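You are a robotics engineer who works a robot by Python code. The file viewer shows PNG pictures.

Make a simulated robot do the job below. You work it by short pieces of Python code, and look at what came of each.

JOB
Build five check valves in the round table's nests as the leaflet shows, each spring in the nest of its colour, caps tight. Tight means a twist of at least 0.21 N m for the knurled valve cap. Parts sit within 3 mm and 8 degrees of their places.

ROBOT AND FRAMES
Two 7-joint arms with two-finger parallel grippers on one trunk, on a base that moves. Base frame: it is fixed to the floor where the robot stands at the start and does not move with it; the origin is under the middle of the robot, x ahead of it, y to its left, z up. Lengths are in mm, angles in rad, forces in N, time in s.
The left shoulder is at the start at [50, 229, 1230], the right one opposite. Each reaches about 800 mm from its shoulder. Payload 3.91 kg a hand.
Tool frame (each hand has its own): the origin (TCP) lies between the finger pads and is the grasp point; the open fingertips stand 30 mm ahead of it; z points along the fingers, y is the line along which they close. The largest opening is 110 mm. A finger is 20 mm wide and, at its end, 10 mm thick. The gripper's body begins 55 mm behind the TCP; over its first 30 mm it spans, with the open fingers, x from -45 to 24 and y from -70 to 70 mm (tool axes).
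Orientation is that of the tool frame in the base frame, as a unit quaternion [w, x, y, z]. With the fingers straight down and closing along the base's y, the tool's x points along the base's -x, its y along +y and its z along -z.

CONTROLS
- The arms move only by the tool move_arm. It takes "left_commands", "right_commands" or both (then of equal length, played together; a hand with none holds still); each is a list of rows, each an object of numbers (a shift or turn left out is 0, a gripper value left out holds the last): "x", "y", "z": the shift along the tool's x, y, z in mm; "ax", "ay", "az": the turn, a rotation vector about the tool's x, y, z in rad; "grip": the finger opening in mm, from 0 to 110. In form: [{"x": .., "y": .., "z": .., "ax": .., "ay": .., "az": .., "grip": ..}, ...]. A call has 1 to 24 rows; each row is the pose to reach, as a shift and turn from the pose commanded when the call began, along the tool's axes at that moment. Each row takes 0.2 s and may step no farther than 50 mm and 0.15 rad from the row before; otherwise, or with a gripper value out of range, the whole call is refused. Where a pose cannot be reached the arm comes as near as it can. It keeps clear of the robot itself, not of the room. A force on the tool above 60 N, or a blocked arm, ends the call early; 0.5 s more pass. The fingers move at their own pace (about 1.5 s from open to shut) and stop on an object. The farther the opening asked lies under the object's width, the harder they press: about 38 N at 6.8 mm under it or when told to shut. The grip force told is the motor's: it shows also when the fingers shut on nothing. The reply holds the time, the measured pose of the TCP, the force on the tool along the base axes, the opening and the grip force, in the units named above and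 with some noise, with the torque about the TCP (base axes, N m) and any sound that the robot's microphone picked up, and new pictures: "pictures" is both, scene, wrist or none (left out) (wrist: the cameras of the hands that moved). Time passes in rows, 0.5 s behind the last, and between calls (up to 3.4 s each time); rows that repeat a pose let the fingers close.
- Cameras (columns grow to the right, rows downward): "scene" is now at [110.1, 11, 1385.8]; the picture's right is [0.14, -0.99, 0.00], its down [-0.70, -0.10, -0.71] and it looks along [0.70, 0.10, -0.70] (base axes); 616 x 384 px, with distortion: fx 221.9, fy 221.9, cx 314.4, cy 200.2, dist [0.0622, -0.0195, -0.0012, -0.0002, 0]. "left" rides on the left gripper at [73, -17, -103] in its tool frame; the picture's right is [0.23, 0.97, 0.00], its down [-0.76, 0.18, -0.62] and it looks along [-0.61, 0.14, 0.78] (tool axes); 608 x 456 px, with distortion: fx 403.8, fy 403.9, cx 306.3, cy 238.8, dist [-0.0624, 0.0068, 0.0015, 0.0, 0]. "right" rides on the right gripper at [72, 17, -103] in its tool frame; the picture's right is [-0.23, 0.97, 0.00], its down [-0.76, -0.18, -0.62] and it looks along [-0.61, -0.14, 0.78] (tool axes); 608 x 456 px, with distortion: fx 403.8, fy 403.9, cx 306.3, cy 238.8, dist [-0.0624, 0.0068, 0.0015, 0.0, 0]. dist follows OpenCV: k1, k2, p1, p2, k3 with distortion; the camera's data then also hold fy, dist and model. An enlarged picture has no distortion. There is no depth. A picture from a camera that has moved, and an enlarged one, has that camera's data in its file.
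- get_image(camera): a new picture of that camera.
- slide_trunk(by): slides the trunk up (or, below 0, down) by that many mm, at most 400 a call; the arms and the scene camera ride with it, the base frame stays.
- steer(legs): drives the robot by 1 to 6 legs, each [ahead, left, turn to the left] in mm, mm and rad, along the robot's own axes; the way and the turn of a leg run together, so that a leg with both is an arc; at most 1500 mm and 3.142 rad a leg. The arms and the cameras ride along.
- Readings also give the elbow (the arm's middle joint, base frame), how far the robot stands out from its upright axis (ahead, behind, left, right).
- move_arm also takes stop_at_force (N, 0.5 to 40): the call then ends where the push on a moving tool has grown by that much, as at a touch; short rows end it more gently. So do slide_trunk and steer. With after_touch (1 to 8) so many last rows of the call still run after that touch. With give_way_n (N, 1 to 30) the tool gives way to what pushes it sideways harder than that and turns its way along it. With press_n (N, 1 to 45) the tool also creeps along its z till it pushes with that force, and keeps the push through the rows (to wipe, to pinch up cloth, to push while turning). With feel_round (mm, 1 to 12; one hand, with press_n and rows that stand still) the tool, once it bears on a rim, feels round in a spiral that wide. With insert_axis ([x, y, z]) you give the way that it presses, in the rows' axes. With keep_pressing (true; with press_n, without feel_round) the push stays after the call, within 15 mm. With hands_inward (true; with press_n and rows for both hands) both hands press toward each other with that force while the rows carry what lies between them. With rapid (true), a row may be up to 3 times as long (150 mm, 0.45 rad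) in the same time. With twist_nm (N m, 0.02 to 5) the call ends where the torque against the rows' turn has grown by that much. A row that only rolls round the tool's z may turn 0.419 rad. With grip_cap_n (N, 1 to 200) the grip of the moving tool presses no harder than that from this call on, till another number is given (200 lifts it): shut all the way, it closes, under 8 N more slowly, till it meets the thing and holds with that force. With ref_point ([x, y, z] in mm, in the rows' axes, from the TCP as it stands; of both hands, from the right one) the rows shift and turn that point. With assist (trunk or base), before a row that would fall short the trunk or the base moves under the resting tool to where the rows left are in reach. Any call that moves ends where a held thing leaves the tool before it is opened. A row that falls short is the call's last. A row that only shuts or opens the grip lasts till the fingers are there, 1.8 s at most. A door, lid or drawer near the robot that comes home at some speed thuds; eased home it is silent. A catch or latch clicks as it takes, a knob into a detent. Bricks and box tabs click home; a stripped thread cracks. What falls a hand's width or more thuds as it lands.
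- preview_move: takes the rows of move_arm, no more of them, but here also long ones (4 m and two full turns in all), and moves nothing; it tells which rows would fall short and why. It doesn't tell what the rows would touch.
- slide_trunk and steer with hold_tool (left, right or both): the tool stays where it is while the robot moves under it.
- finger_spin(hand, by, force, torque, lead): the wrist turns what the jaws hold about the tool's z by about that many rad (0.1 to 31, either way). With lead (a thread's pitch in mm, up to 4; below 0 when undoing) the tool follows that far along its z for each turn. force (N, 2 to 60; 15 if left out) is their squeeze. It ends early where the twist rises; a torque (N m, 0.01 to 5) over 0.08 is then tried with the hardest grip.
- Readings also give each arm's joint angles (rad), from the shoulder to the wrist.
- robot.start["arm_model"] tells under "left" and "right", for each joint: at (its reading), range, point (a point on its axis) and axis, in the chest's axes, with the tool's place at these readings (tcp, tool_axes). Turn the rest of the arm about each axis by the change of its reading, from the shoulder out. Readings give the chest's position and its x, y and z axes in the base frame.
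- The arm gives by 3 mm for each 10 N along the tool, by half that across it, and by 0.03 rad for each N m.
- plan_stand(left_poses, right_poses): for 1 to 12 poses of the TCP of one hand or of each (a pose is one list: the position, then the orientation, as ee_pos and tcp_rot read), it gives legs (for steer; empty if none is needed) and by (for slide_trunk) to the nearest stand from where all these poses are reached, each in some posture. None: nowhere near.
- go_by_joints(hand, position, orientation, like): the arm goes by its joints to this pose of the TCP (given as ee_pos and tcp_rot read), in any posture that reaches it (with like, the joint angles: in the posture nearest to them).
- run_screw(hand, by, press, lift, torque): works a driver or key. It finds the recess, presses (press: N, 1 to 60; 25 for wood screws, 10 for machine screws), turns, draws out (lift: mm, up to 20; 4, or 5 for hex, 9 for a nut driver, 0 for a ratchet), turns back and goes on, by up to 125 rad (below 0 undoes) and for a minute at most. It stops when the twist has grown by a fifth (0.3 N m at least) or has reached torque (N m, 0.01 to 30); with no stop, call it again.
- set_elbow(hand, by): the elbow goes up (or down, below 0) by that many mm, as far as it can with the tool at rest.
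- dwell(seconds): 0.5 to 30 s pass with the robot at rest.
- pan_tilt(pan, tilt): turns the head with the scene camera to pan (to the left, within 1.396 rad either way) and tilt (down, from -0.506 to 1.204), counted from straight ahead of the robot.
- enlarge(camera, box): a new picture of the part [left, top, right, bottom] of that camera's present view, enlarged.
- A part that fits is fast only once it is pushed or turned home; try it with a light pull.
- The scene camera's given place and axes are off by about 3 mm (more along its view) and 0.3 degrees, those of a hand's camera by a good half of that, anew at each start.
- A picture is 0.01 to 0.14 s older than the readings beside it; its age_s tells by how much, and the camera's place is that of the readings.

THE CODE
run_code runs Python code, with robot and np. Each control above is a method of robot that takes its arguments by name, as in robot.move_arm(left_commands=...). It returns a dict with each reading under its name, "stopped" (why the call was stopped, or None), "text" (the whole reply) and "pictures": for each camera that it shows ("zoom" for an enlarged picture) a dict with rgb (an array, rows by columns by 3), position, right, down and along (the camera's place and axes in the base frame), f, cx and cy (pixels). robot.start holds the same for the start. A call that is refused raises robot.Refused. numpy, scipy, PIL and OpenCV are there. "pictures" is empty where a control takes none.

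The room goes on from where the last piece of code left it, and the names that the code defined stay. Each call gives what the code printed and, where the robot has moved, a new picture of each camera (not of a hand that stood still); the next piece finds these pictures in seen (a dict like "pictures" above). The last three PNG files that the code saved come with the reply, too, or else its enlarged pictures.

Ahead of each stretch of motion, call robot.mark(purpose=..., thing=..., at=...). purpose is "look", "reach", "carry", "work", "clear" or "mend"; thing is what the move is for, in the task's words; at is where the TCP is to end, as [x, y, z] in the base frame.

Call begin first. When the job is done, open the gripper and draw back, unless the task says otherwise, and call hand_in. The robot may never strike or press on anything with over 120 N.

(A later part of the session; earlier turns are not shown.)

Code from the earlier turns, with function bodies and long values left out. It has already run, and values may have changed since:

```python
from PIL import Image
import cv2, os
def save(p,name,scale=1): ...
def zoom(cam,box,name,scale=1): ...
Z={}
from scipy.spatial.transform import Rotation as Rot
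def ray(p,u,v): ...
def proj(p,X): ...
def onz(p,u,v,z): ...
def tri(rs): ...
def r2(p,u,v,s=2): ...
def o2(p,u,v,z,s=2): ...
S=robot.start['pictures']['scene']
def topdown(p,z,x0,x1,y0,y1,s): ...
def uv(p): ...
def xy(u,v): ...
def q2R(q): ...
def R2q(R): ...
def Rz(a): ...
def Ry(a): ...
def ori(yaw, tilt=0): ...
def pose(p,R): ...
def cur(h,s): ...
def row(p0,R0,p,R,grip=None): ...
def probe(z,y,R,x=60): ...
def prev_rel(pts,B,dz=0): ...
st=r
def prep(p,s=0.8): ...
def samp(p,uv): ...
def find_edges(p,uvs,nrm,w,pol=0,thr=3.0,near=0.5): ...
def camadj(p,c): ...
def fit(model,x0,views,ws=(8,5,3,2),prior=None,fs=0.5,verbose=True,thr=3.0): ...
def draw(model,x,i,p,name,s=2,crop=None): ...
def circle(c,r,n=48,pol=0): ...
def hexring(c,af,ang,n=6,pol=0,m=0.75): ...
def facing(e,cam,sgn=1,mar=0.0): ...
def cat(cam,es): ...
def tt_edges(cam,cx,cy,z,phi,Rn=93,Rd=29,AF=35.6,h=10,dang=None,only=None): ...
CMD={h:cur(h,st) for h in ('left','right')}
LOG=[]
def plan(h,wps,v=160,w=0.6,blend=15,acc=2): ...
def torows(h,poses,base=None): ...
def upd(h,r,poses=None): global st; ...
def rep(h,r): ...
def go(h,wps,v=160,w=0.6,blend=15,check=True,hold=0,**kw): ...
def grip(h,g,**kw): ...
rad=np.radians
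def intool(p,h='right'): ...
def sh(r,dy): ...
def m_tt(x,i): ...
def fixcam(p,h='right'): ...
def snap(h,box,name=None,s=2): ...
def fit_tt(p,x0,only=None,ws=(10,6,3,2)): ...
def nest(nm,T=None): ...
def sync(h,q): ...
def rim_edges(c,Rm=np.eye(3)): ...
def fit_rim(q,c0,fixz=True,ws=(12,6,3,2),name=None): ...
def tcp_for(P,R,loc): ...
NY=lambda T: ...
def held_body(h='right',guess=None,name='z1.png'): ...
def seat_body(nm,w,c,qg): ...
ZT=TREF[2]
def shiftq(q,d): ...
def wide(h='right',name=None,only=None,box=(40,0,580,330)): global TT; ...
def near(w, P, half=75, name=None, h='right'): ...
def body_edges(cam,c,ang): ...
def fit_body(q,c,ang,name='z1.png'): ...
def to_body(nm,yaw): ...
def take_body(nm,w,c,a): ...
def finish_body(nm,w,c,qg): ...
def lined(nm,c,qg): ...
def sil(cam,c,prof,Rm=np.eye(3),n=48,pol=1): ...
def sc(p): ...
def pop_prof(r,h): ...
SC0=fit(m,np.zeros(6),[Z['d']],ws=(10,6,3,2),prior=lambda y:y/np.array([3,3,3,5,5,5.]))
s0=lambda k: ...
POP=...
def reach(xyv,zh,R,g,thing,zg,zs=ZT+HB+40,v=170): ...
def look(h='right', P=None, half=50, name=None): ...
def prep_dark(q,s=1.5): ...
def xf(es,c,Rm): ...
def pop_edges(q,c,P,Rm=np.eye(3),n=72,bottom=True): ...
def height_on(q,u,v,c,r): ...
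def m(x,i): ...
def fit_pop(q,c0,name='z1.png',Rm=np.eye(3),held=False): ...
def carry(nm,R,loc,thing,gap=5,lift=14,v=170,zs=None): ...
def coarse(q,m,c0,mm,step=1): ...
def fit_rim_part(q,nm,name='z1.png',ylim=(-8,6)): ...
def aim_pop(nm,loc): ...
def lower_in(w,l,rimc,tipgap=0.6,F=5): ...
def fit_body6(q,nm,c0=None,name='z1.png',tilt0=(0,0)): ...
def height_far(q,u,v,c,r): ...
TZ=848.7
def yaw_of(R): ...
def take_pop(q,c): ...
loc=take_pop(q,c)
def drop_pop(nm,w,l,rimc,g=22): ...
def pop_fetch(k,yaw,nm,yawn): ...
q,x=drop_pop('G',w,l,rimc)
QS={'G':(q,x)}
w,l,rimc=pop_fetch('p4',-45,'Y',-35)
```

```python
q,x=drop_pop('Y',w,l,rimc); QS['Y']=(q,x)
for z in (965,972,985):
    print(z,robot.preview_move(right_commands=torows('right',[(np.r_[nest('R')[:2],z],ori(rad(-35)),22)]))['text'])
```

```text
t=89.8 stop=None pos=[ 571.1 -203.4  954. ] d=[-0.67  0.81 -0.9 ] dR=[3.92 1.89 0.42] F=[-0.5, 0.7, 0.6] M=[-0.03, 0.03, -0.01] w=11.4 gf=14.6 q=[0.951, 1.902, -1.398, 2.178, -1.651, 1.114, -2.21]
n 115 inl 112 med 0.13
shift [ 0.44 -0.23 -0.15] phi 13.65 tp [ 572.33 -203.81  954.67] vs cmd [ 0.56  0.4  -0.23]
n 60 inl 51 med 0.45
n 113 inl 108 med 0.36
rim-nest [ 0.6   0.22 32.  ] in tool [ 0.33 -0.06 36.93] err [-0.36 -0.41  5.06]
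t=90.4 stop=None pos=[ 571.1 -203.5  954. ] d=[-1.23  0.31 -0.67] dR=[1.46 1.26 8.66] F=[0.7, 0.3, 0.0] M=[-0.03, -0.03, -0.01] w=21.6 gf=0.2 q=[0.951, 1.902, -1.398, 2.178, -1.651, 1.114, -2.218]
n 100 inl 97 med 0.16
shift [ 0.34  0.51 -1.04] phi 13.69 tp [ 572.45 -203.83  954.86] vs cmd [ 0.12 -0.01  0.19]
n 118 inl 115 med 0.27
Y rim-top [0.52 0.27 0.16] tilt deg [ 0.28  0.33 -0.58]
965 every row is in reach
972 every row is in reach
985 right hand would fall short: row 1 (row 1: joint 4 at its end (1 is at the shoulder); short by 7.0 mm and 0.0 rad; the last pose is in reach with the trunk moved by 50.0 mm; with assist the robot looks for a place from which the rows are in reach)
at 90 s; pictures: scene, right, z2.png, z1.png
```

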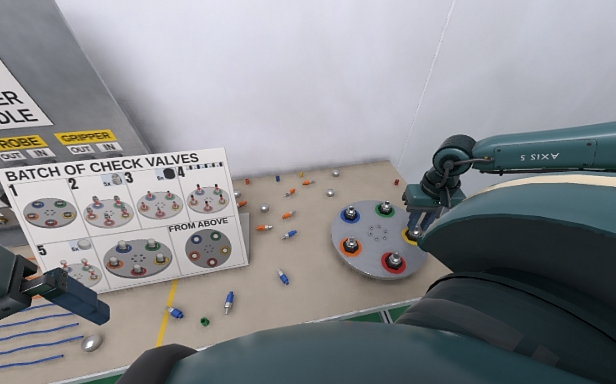

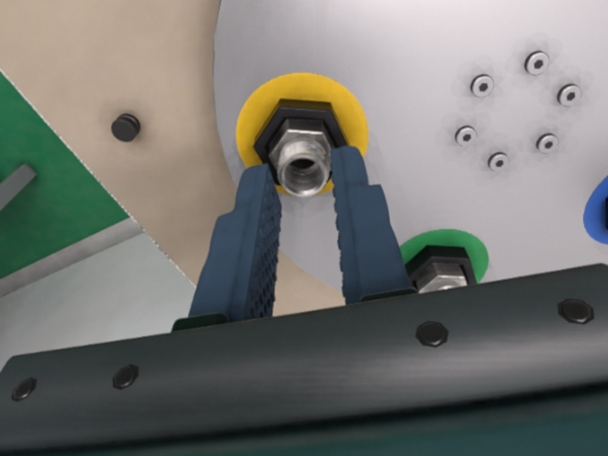

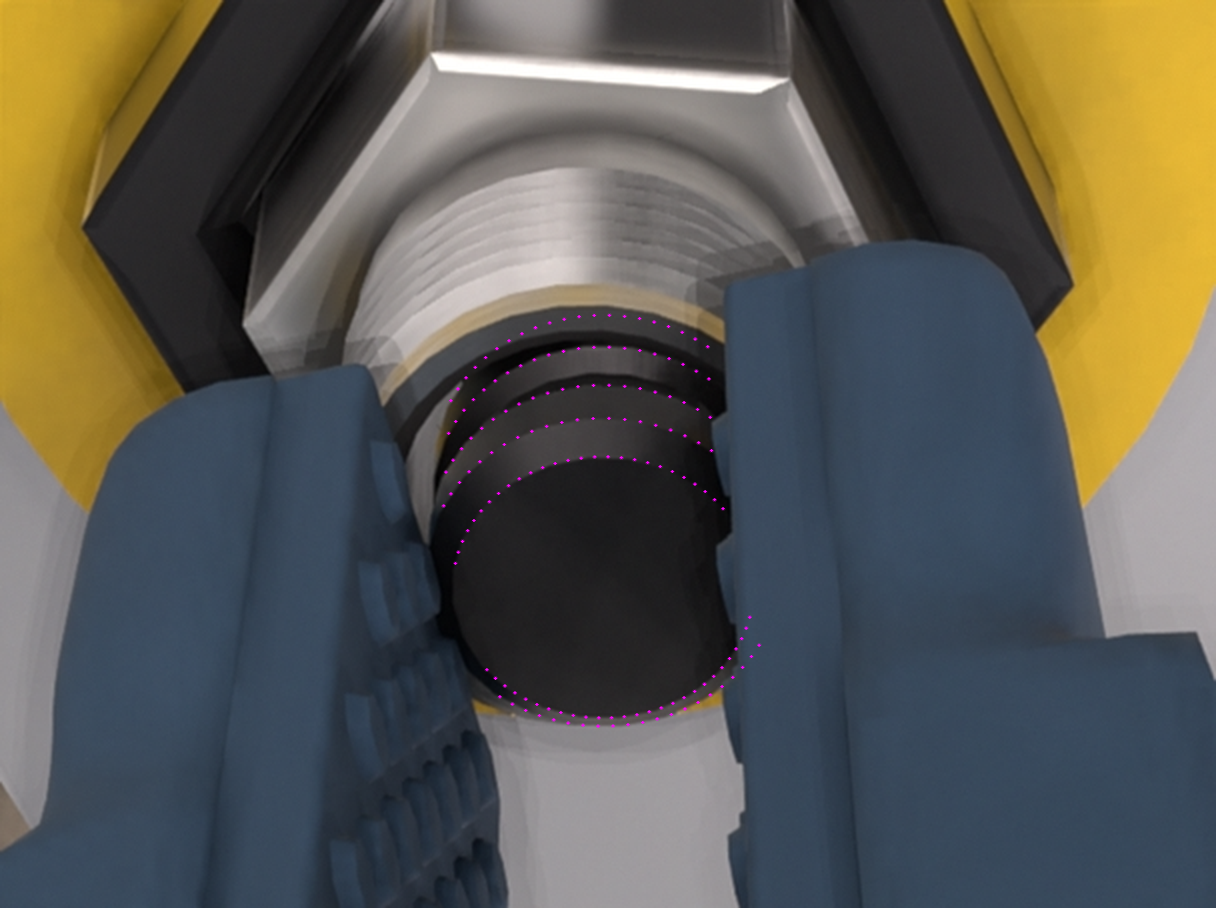

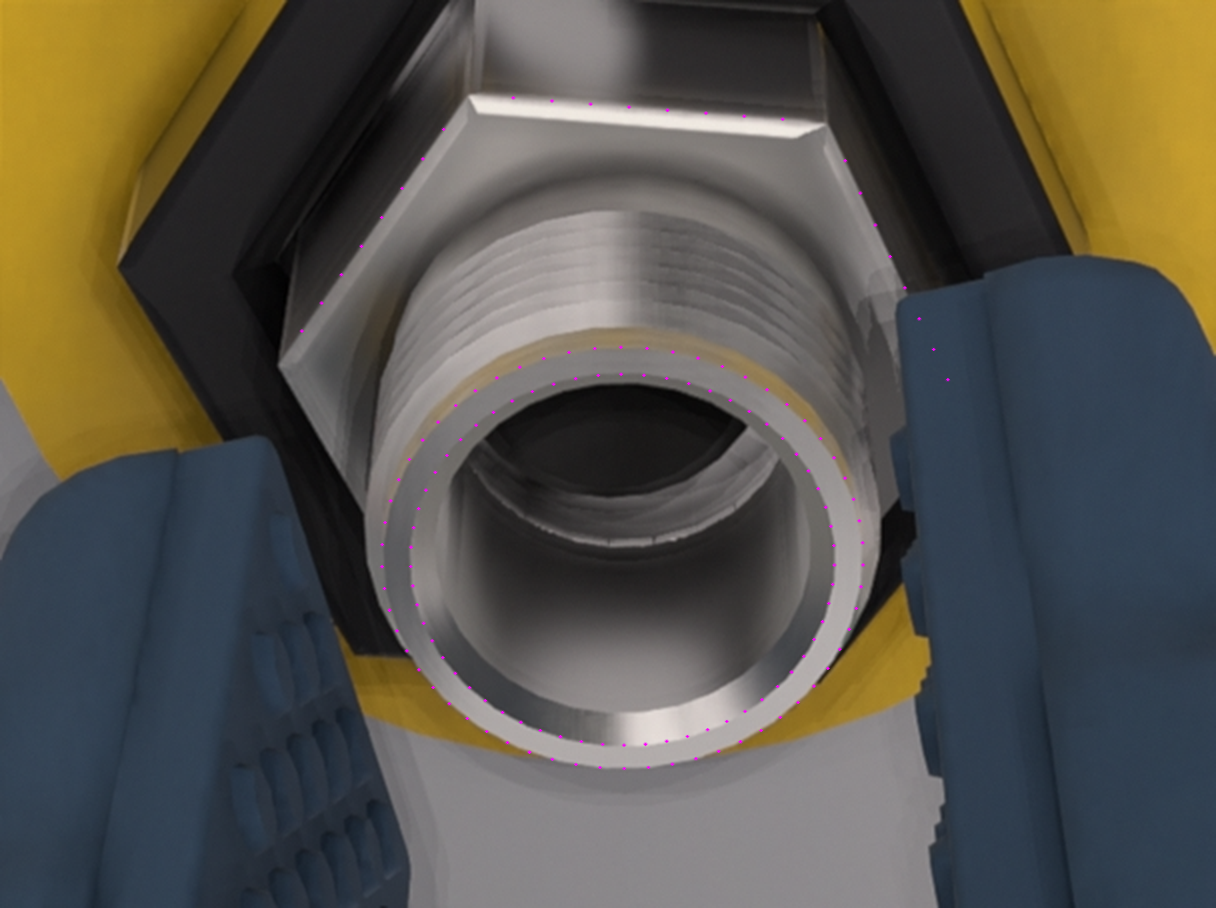

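```python
w,l,rimc=pop_fetch('p5',-40,'R',-30)
```

```text
t=92.3 stop=None pos=[ 505.9 -273.   901.7] d=[-1.7 -0.4  1. ] dR=[-1.88  0.68  0.25] F=[-0.5, 0.2, 1.3] M=[-0.01, 0.01, 0.0] w=21.6 gf=0.0 q=[0.927, 2.002, -1.67, 2.019, -1.634, 0.838, -2.412]
n 173 inl 171 med 0.2
poppet [ 507.52 -273.77  848.4 ]
t=93.7 stop=None pos=[ 506.8 -273.8  883.3] d=[-0.82 -0.14 -1.4 ] dR=[2.06 5.64 1.67] F=[-0.6, 0.5, -0.1] M=[-0.03, 0.0, 0.01] w=21.6 gf=0.0 q=[0.939, 1.96, -1.712, 1.986, -1.648, 0.815, -2.405]
t=94.5 stop=None pos=[ 506.7 -273.9  883.2] d=[-0.92 -0.24 -1.5 ] dR=[2.06 5.64 1.67] F=[0.0, 0.3, 0.8] M=[-0.02, 0.02, 0.02] w=12.0 gf=14.8 q=[0.937, 1.96, -1.712, 1.984, -1.648, 0.815, -2.405]
n 119 inl 118 med 0.25
in tool [-0.2  -0.11 35.18]
t=96.8 stop=None pos=[545.  -98.1 962.7] d=[-0.52  0.72 -0.28] dR=[ 2.45  1.41 -2.24] F=[0.1, 0.3, 0.3] M=[0.0, 0.03, 0.05] w=12.0 gf=14.4 q=[0.929, 1.822, -1.374, 2.505, -1.829, 1.199, -1.868]
n 195 inl 179 med 0.15
shift [-0.12 -0.79 -0.82] phi 13.71 tp [545.41 -98.95 962.34] vs cmd [-0.11 -0.13 -0.64]
n 57 inl 45 med 0.43
n 120 inl 117 med 0.3
rim-nest [-0.19  0.09 32.  ] in tool [-0.19 -0.16 35.32] err [ 0.02  0.14 -4.22]
at 97 s; pictures: scene, right, z3.png, z1.png, z2.png
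```

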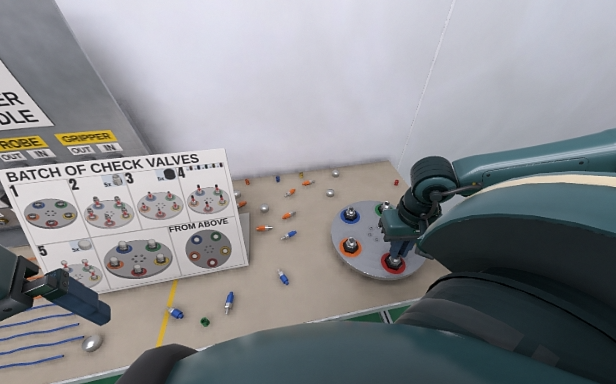

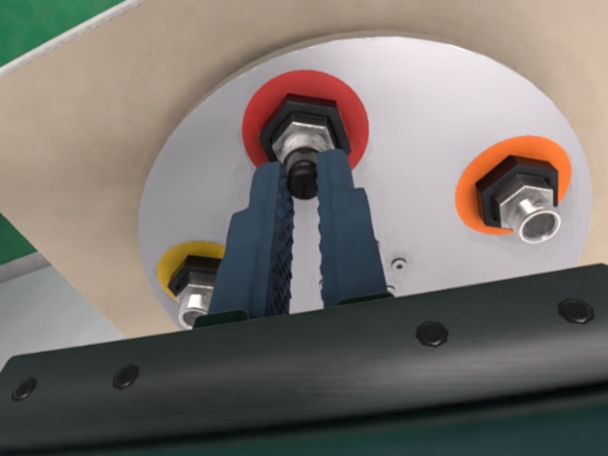

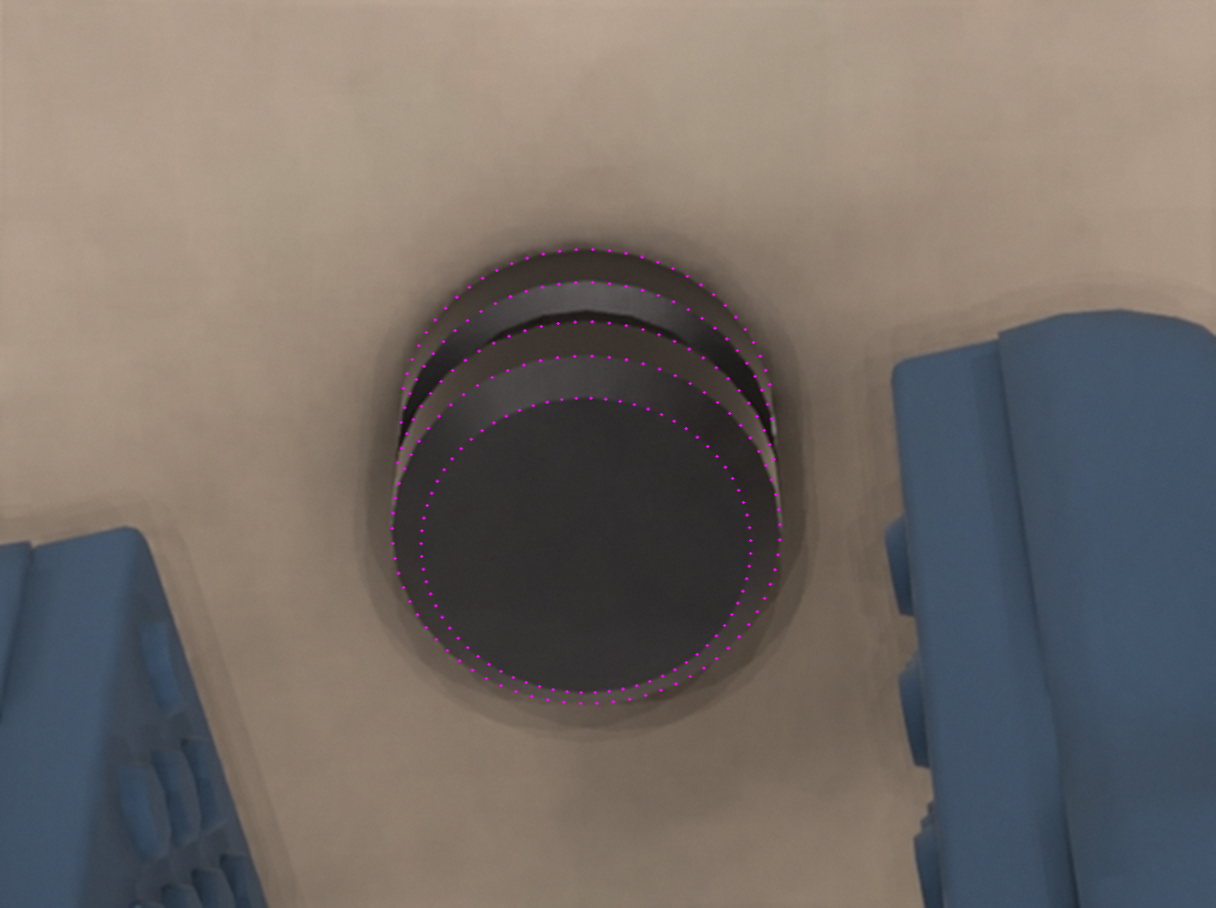

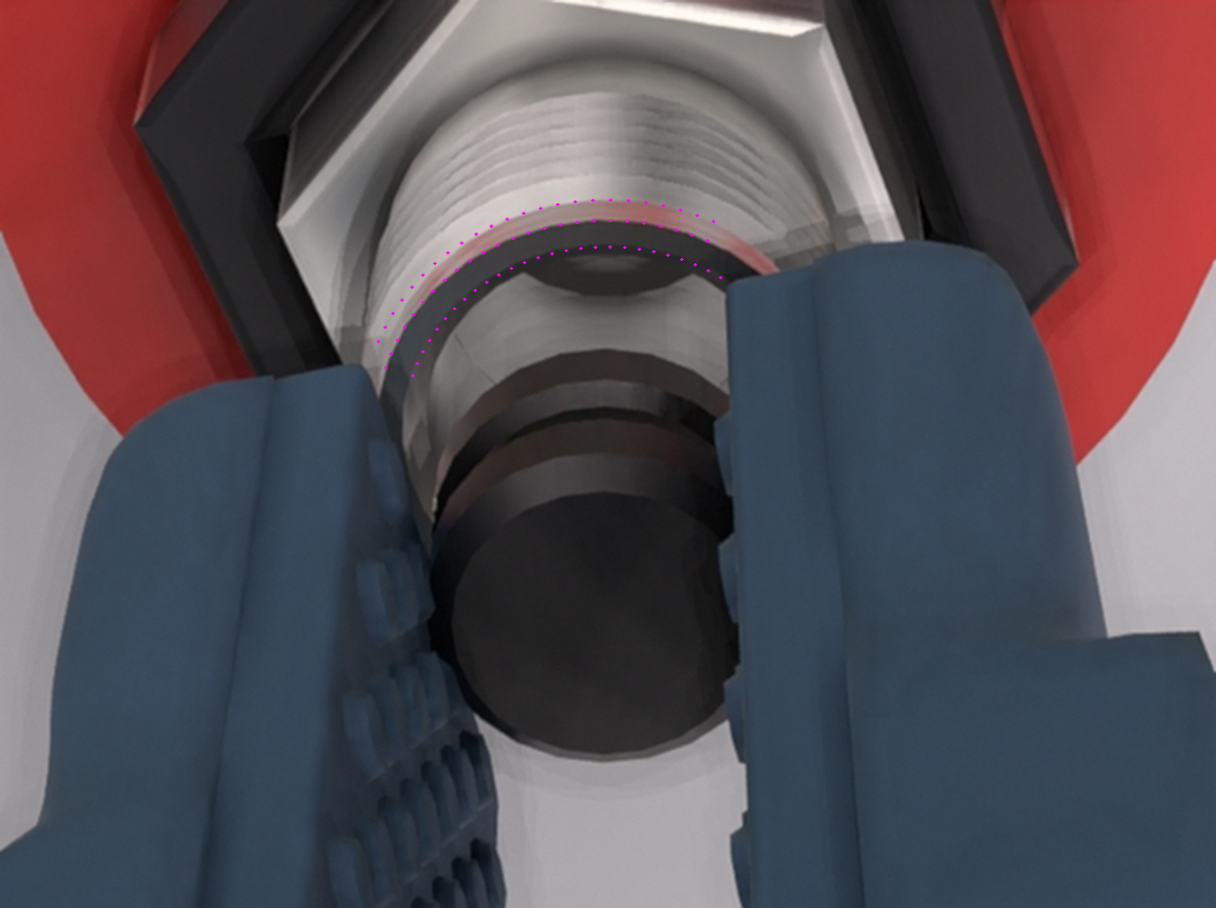

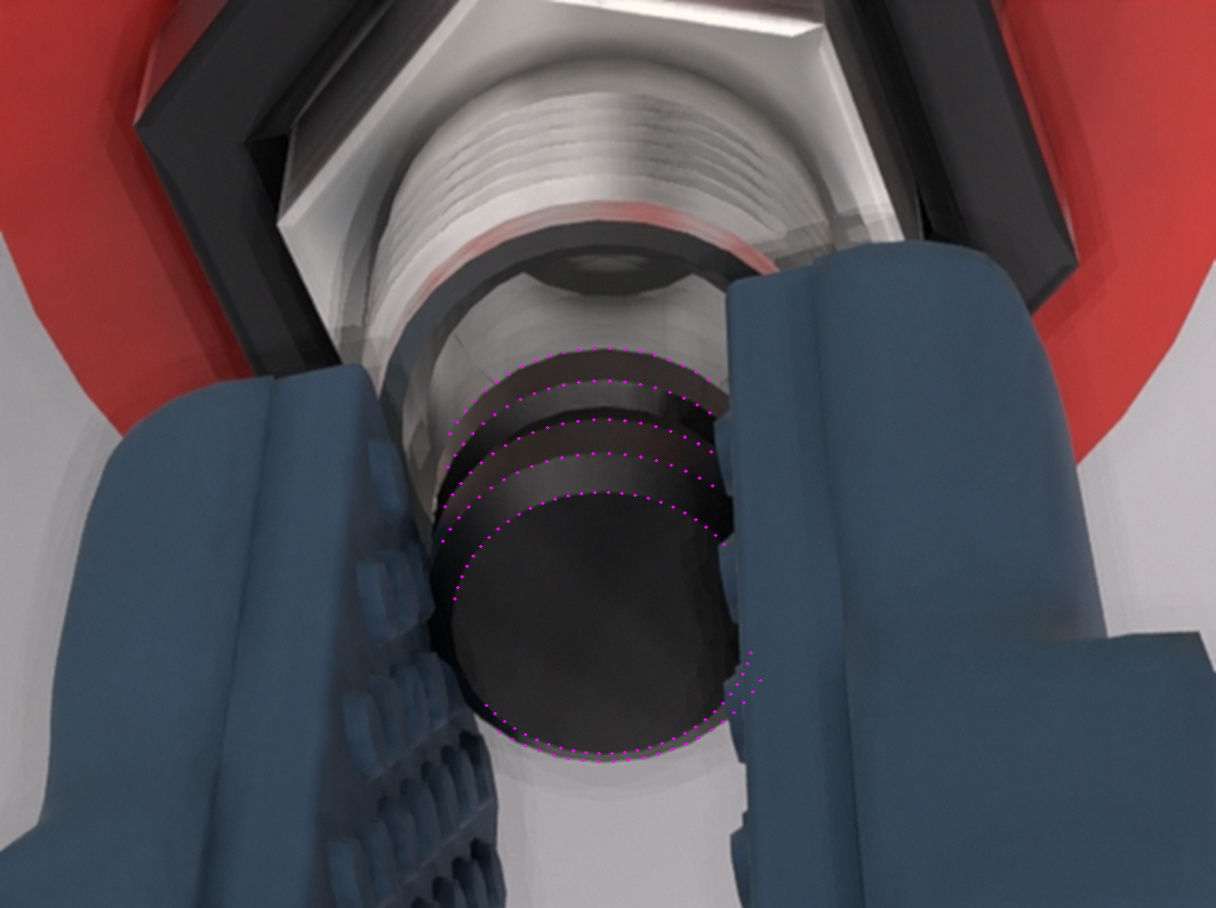

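```python
def drop_pop(nm,w,l,rimc,g=22,tipgap=2.1):
    r=lower_in(w,l,rimc,tipgap=tipgap); 
    w,l2,rimc=aim_pop(nm,l); e=rimc-(w['tp']+w['tR']@l2)
    assert not r['stopped'] and np.hypot(*e[:2])<0.9 and e[2]>2.5 and np.linalg.norm(l2-l)<1
    sync('right',w)
    robot.mark(purpose='clear',thing='poppet in its body',at=list(CMD['right'][0])); grip('right',g)
    w=wide(); q=near(w,nest(nm)+[0,0,24],60); x=fit_body6(q,nm); sync('right',w); return q,x
q,x=drop_pop('R',w,l,rimc,tipgap=1.8); QS['R']=(q,x)
Z['s4']=snap('scene',[228,160,348,235],'z2.png')
Z['s5']=snap('scene',[320,150,420,212],'z3.png')
```

```text
t=98.1 stop=None pos=[546.1 -98.1 955.8] d=[0.68 0.73 1.2 ] dR=[ 0.02 -0.82  0.31] F=[-0.3, 0.5, -1.2] M=[0.0, 0.02, -0.02] w=12.0 gf=14.3 q=[0.915, 1.812, -1.391, 2.498, -1.859, 1.178, -1.857]
n 182 inl 172 med 0.15
shift [ 0.74 -0.03 -1.55] phi 13.58 tp [545.27 -98.38 954.85] vs cmd [-0.15  0.45  0.25]
n 59 inl 51 med 0.43
n 122 inl 113 med 0.27
rim-nest [-0.2   0.03 32.  ] in tool [ 0.   -0.11 35.  ] err [ 0.36 -0.48  2.95]
t=98.7 stop=None pos=[546.  -98.  955.7] d=[0.73 0.38 0.85] dR=[-1.33 -0.57  2.71] F=[0.3, 0.6, -0.6] M=[-0.04, 0.0, 0.02] w=21.8 gf=0.1 q=[0.915, 1.812, -1.391, 2.498, -1.859, 1.178, -1.857]
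n 172 inl 162 med 0.17
shift [ 0.68  0.06 -1.43] phi 13.57 tp [545.22 -98.28 954.87] vs cmd [-0.04  0.09  0.02]
n 109 inl 107 med 0.18
R rim-top [-0.21  0.09 -0.04] tilt deg [0.45 0.38 0.26]
at 99 s; pictures: scene, right, z1.png, z2.png, z3.png
```

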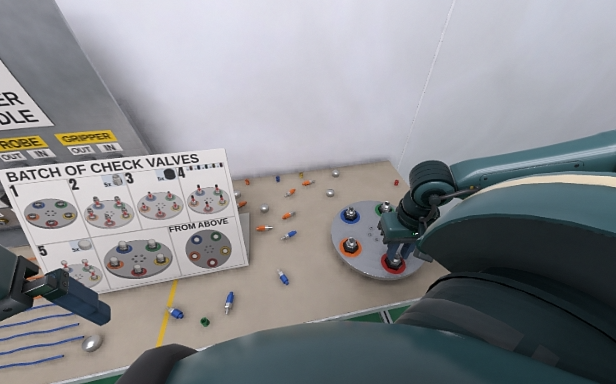

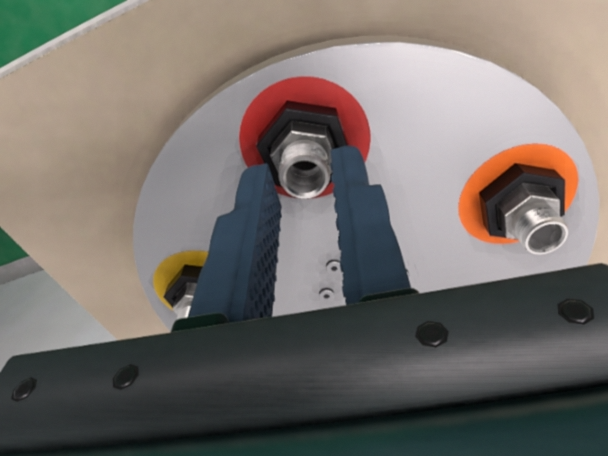

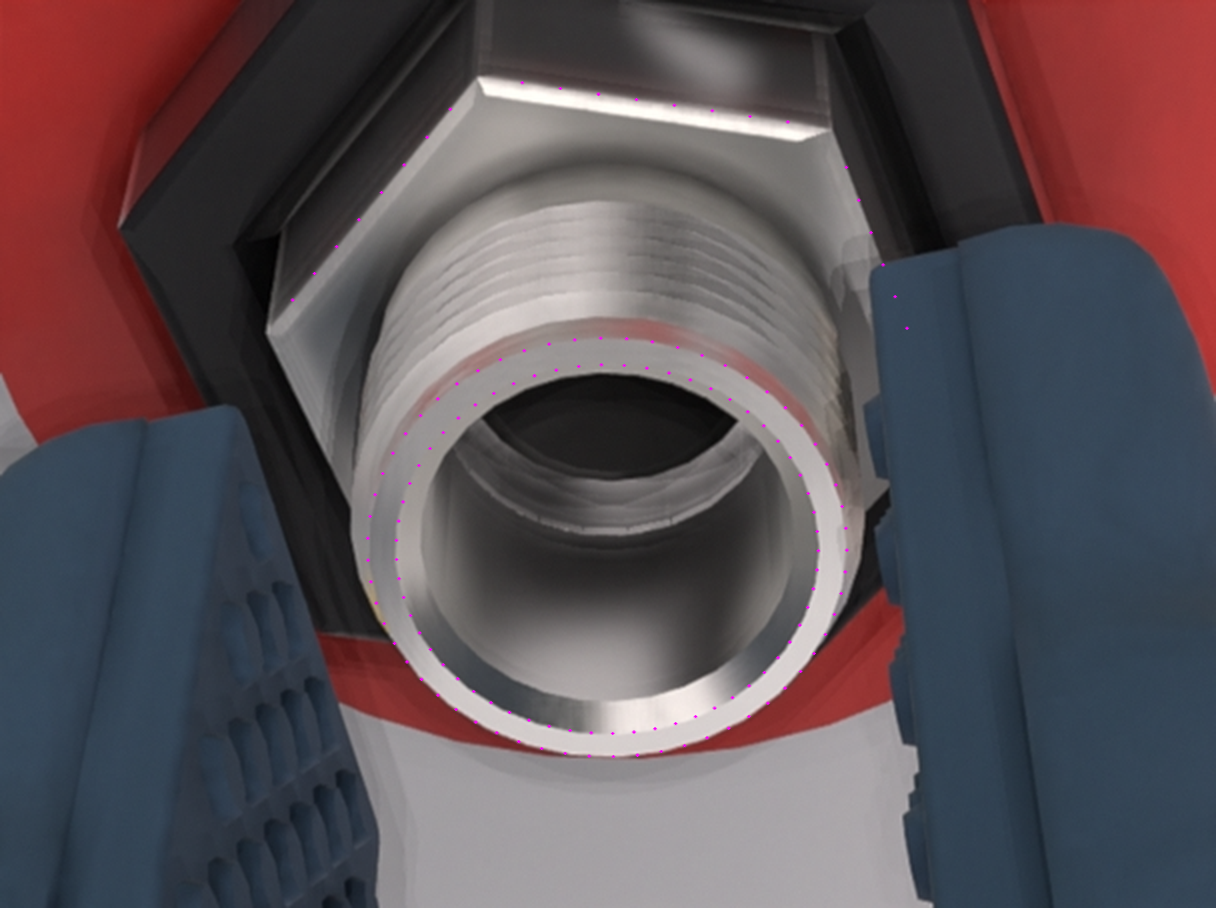

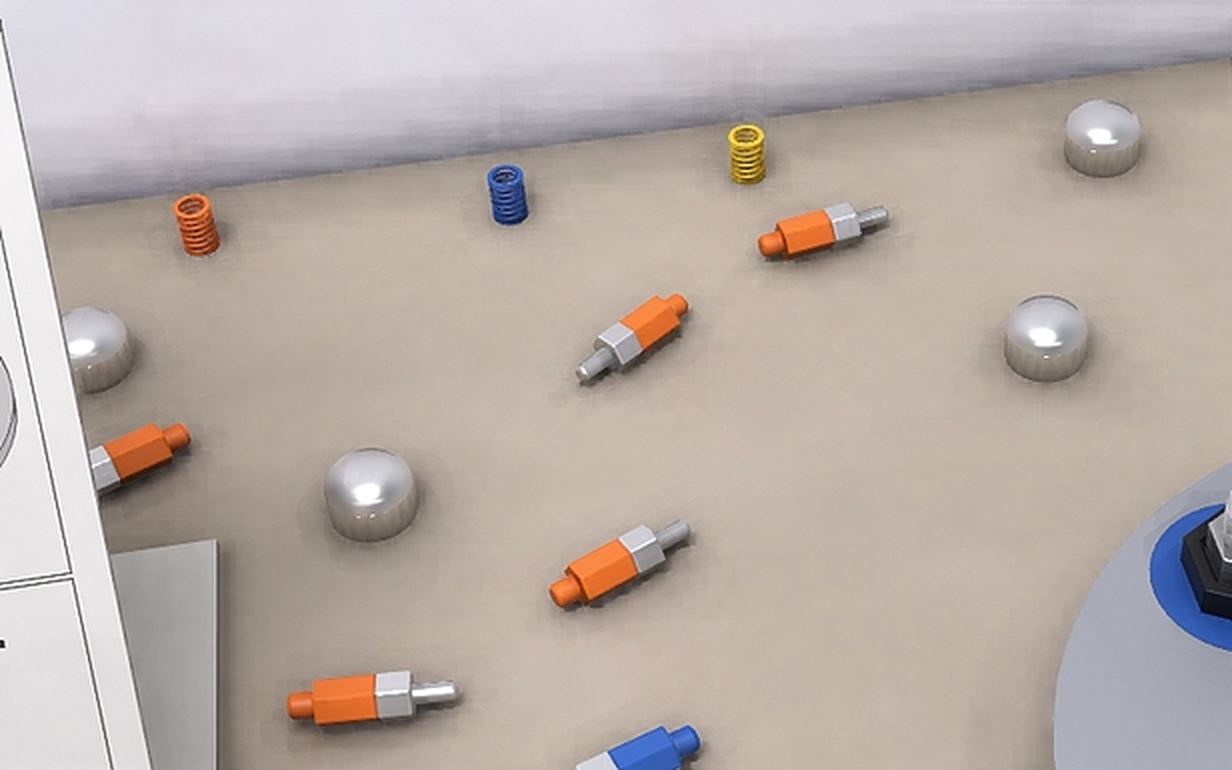

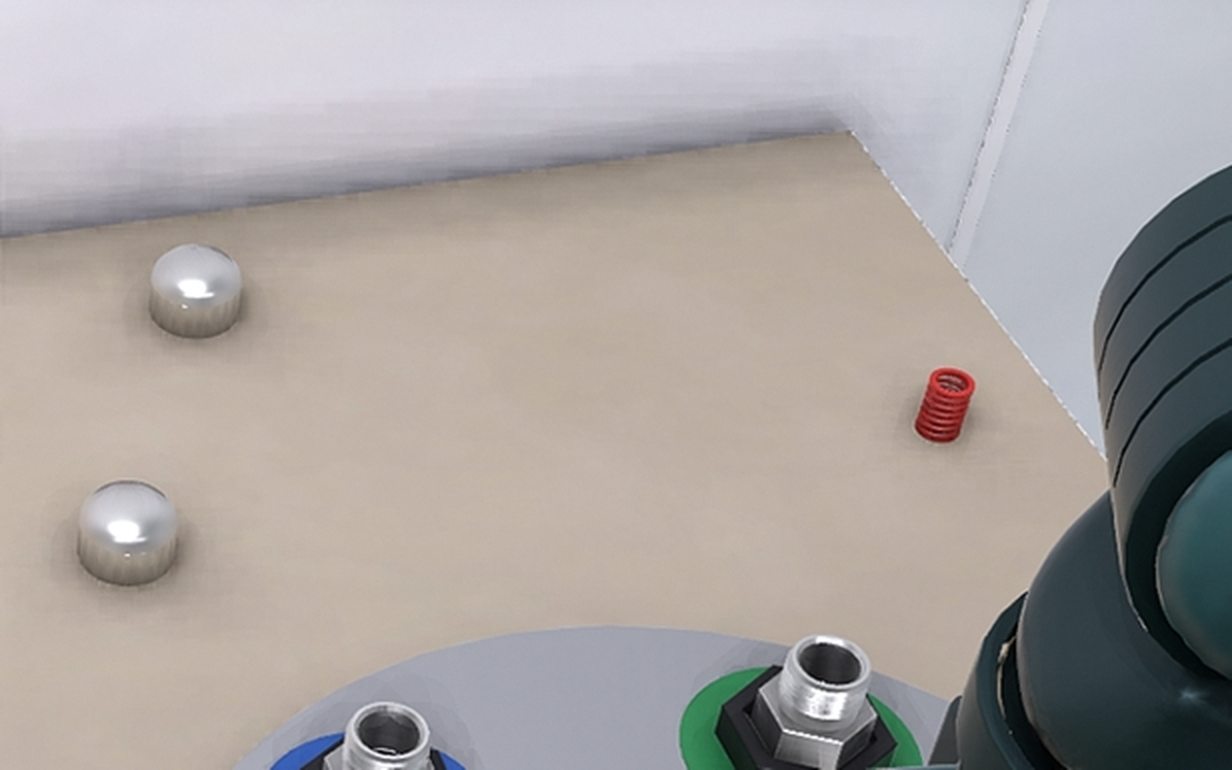

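```python
a4,a5=sc(Z['s4']),sc(Z['s5'])
SPR={}
for k,(v0,p0_,v1,p1_) in dict(O=('a',(554,217),a4,(192,206)),B=('a',(880,318),a4,(505,176)),Y=('a',(1174,389),a4,(746,135)),R=('f',(824,513),a5,(951,383))).items():
    X,e=tri([r2(s0(v0),*p0_),r2(v1,*p1_)]); SPR[k]=X; print(k,X,uv(X),np.round(e,2))
CAP={}
for k,(v0,p0_,v1,p1_) in dict(c2=('a',(487,523),a4,(371,495)),c3=('b',(404,564),a4,(1046,338)),c4=('b',(698,422),a4,(1102,138)),c1=('a',(359,299),a4,(89,349))).items():
    X,e=tri([r2(s0(v0),*p0_),r2(v1,*p1_)]); CAP[k]=X; print(k,X,uv(X),np.round(e,2))
print('far edge',uv(o2(a4,44,210,TZ)),uv(o2(a4,1232,59,TZ)),uv(o2(a5,850,130,TZ)), uv(o2(s0('a'),140,95,TZ)))
# wall seam: a vertical line, seen from both stands
S0=camadj(S,SC0); S1c=sc(seen['scene'])
for name,(pA,ptsA),(pB,ptsB) in [('seam',(s0('f'),[(1228,368),(980,750)]),(a5,[(1035,5),(958,250)]))]:
    for a in ptsA:
        for b in ptsB:
            o1,d1=r2(pA,*a); o2_,d2=r2(pB,*b); t=np.linalg.solve(np.array([d1[:2],-d2[:2]]).T,(o2_-o1)[:2]); print(name,uv(o1+t[0]*d1))
Z['s6']=snap('scene',[190,135,290,280],'z1.png')
Z['s7']=snap('scene',[160,285,250,340],'z2.png')
```

```text
O [1077.23   68.66  869.31] [496.72 576.24] [0.62 0.62]
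B [1031.55  -31.66  868.05] [492.52 466.09] [0.69 0.69]
Y [1002.93 -115.99  868.06] [498.05 377.2 ] [0.5 0.5]
R [ 770.19 -380.08  866.65] [382.92  44.56] [0.46 0.46]
c2 [922.43  73.62 858.6 ] [351.62 522.09] [0.58 0.58]
c3 [ 861.54 -148.09  857.58] [379.41 293.85] [0.41 0.41]
c4 [ 937.83 -231.85  857.86] [481.78 245.31] [0.45 0.45]
c1 [1036.43  123.77  860.19] [438.06 611.75] [0.53 0.53]
far edge [531.25 634.15] [530.86 177.53] [531.55   2.25] [537.82 752.43]
seam [532.56 -53.65]
seam [531.3  -53.36]
seam [533.32 -54.21]
seam [532.06 -53.92]
at 99 s; pictures: z1.png, z2.png
```

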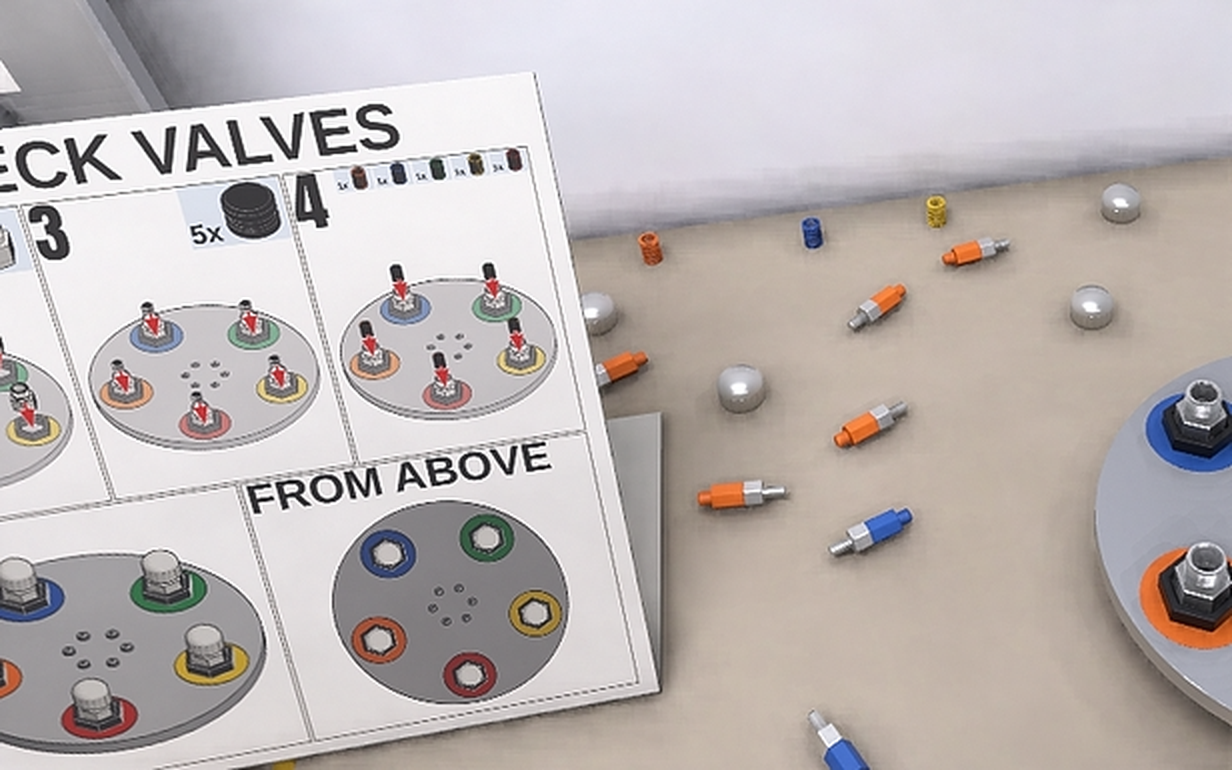

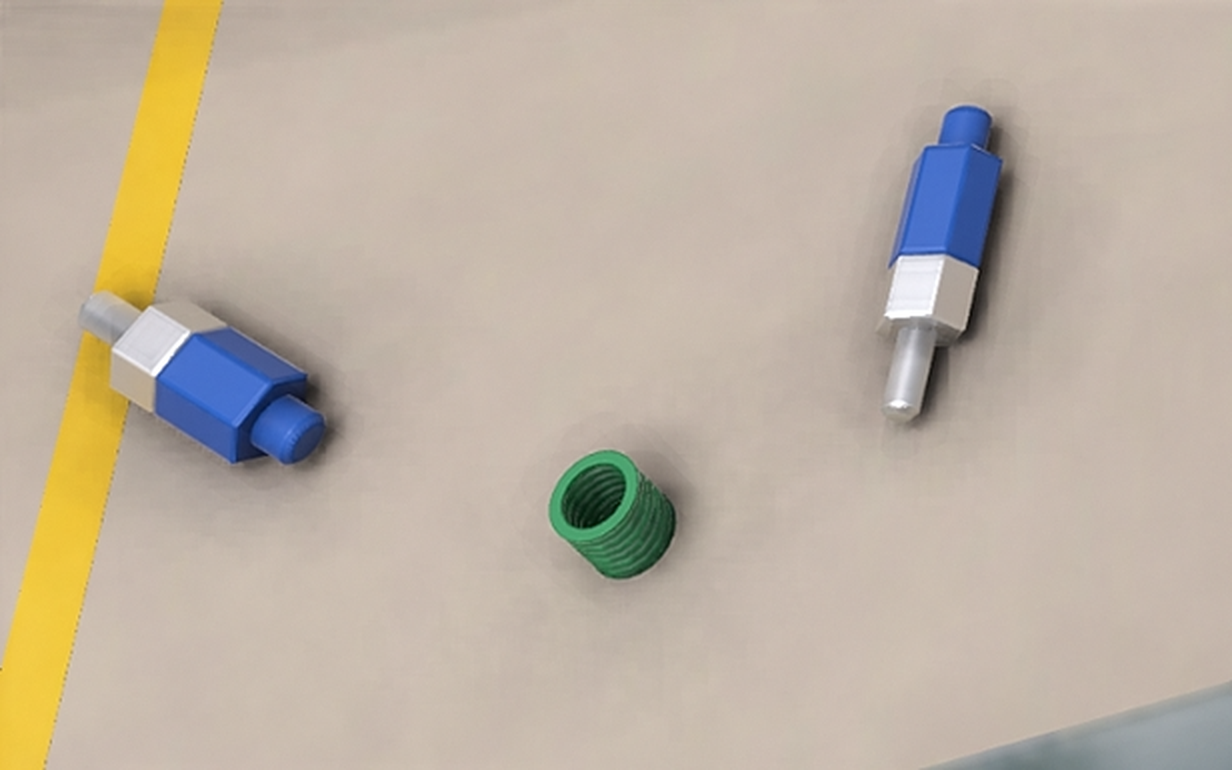

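```python
a6=sc(Z['s6'])
LT,e=tri([ray(S0,309.6,90.3),r2(a6,535,72)]); LB=o2(a6,661,692,TZ); LF=o2(a6,661,413,TZ); print('leaflet top',LT,uv(LT),e,'bottom',uv(LB),'foot',uv(LF))
LT2=onz(S1c,0,168,LT[2]); print(uv(LT2),uv(onz(S1c,110,290,TZ)))
SPR['G']=o2(sc(Z['s7']),593,496,TZ+18.5); CAP['c5']=onz(S1c,93,343,TZ+10); print(SPR['G'],uv(SPR['G']),CAP['c5'],uv(CAP['c5']), 'front edge',uv(onz(S1c,70,381,TZ)),uv(onz(S1c,400,305,TZ)))
AM=robot.start['arm_model']
def fk(q,h='right',chest=None):
    m=AM[h]; R=np.eye(3); t=np.zeros(3); pts=[]; axs=[]
    for i in range(7):
        p=np.array(m['point'][i]); a=np.array(m['axis'][i]); a=a/np.linalg.norm(a)
        pts.append(R@p+t); axs.append(R@a)
        Ri=Rot.from_rotvec(a*(q[i]-m['at'][i])).as_matrix(); t=R@(p-Ri@p)+t; R=R@Ri
    c=np.zeros(3) if chest is None else np.array(chest)
    return np.array(pts)+c,np.array(axs),R@np.array(m['tcp'])+t+c,R@np.array(m['tool_axes']).T
def swivel(pts):
    s,e,w=pts[1],pts[3],pts[5]; n=(w-s)/np.linalg.norm(w-s); d=e-s-n*((e-s)@n); up=np.array([0,0,1.])-n*n[2]; up/=np.linalg.norm(up); rt=np.cross(n,up)
    return np.degrees(np.arctan2(d@up,d@rt))
for h,r in LOG[::6]:
    pts,axs,tp,tR=fk(r['right_joint angles'],chest=r['chest position']); print(np.array(r['right_ee_pos']),(tp-r['right_ee_pos']).round(1),'sw',swivel(pts).round(0),'L',np.linalg.norm(pts[5]-pts[1]).round(),r['chest position'][2])
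pts,axs,tp,tR=fk(st['right_joint angles'],chest=st['chest position'])
p=sc(snap('scene',[370,110,600,270])); im=np.array(Image.fromarray(p['rgb']).resize((1232,770),Image.LANCZOS))
def ball(im,p,c,r,col=(255,0,255)):
    u,v=proj(p,c)[0]*2; z=(c-p['position'])@p['along']; cv2.circle(im,(int(u),int(v)),int(2*p['f']*r/z),col,1)
ball(im,p,pts[5],65)
for s in (0.25,0.5,0.75): ball(im,p,pts[5]+(pts[3]-pts[5])*s,55,(255,255,0))
ball(im,p,tp+tR@[75,5,-112],32,(0,255,0)); ball(im,p,tp+tR@[0,0,-130],50,(0,255,0))
save(im,'z1.png')
```

```text
leaflet top [ 890.31  137.49 1119.58] [297.66 568.99] [1.7106344884112623, 1.7106344884112896] bottom [159.51 572.53] foot [350.56 572.33]
[300.14 972.92] [165.48 890.44]
[685.66 320.27 867.2 ] [ 38.96 660.45] [772.78 510.19 858.7 ] [ 47.5  869.22] front edge [ -8.09 889.69] [-12.96 231.57]
[ 571.6 -129.6  964.7] [-2.   1.  -0.7] sw 16.0 L 266.0 1228.9
[ 607.  -161.4  963.5] [-1.1  0.6  0.5] sw 14.0 L 311.0 1228.5
[ 654.6 -183.2  964.6] [-0.1  0.1  1.3] sw 10.0 L 360.0 1227.9
[ 676.8 -141.8  963.6] [0.5 0.6 0.1] sw 5.0 L 357.0 1231.8
[619.8 -68.  963.3] [-1.3 -1.8  0.5] sw 5.0 L 274.0 1227.7
[638.4 -43.3 933. ] [0.1 0.  0.8] sw 3.0 L 294.0 1227.7
[637.  -42.4 953.6] [0.3 0.8 0.5] sw 1.0 L 286.0 1226.9
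[ 719.6 -112.4  954.6] [ 0.5  0.  -0.2] sw 0.0 L 384.0 1224.9
[ 678.8 -213.2  955.1] [-0.4  1.6  0.9] sw 9.0 L 399.0 1227.2
[ 571.1 -203.4  954. ] [0.1 0.3 1.1] sw 22.0 L 318.0 1227.2
[546.1 -98.1 955.8] [-1.7 -0.1 -1. ] sw 18.0 L 231.0 1228.1
at 99 s; pictures: z1.png
```

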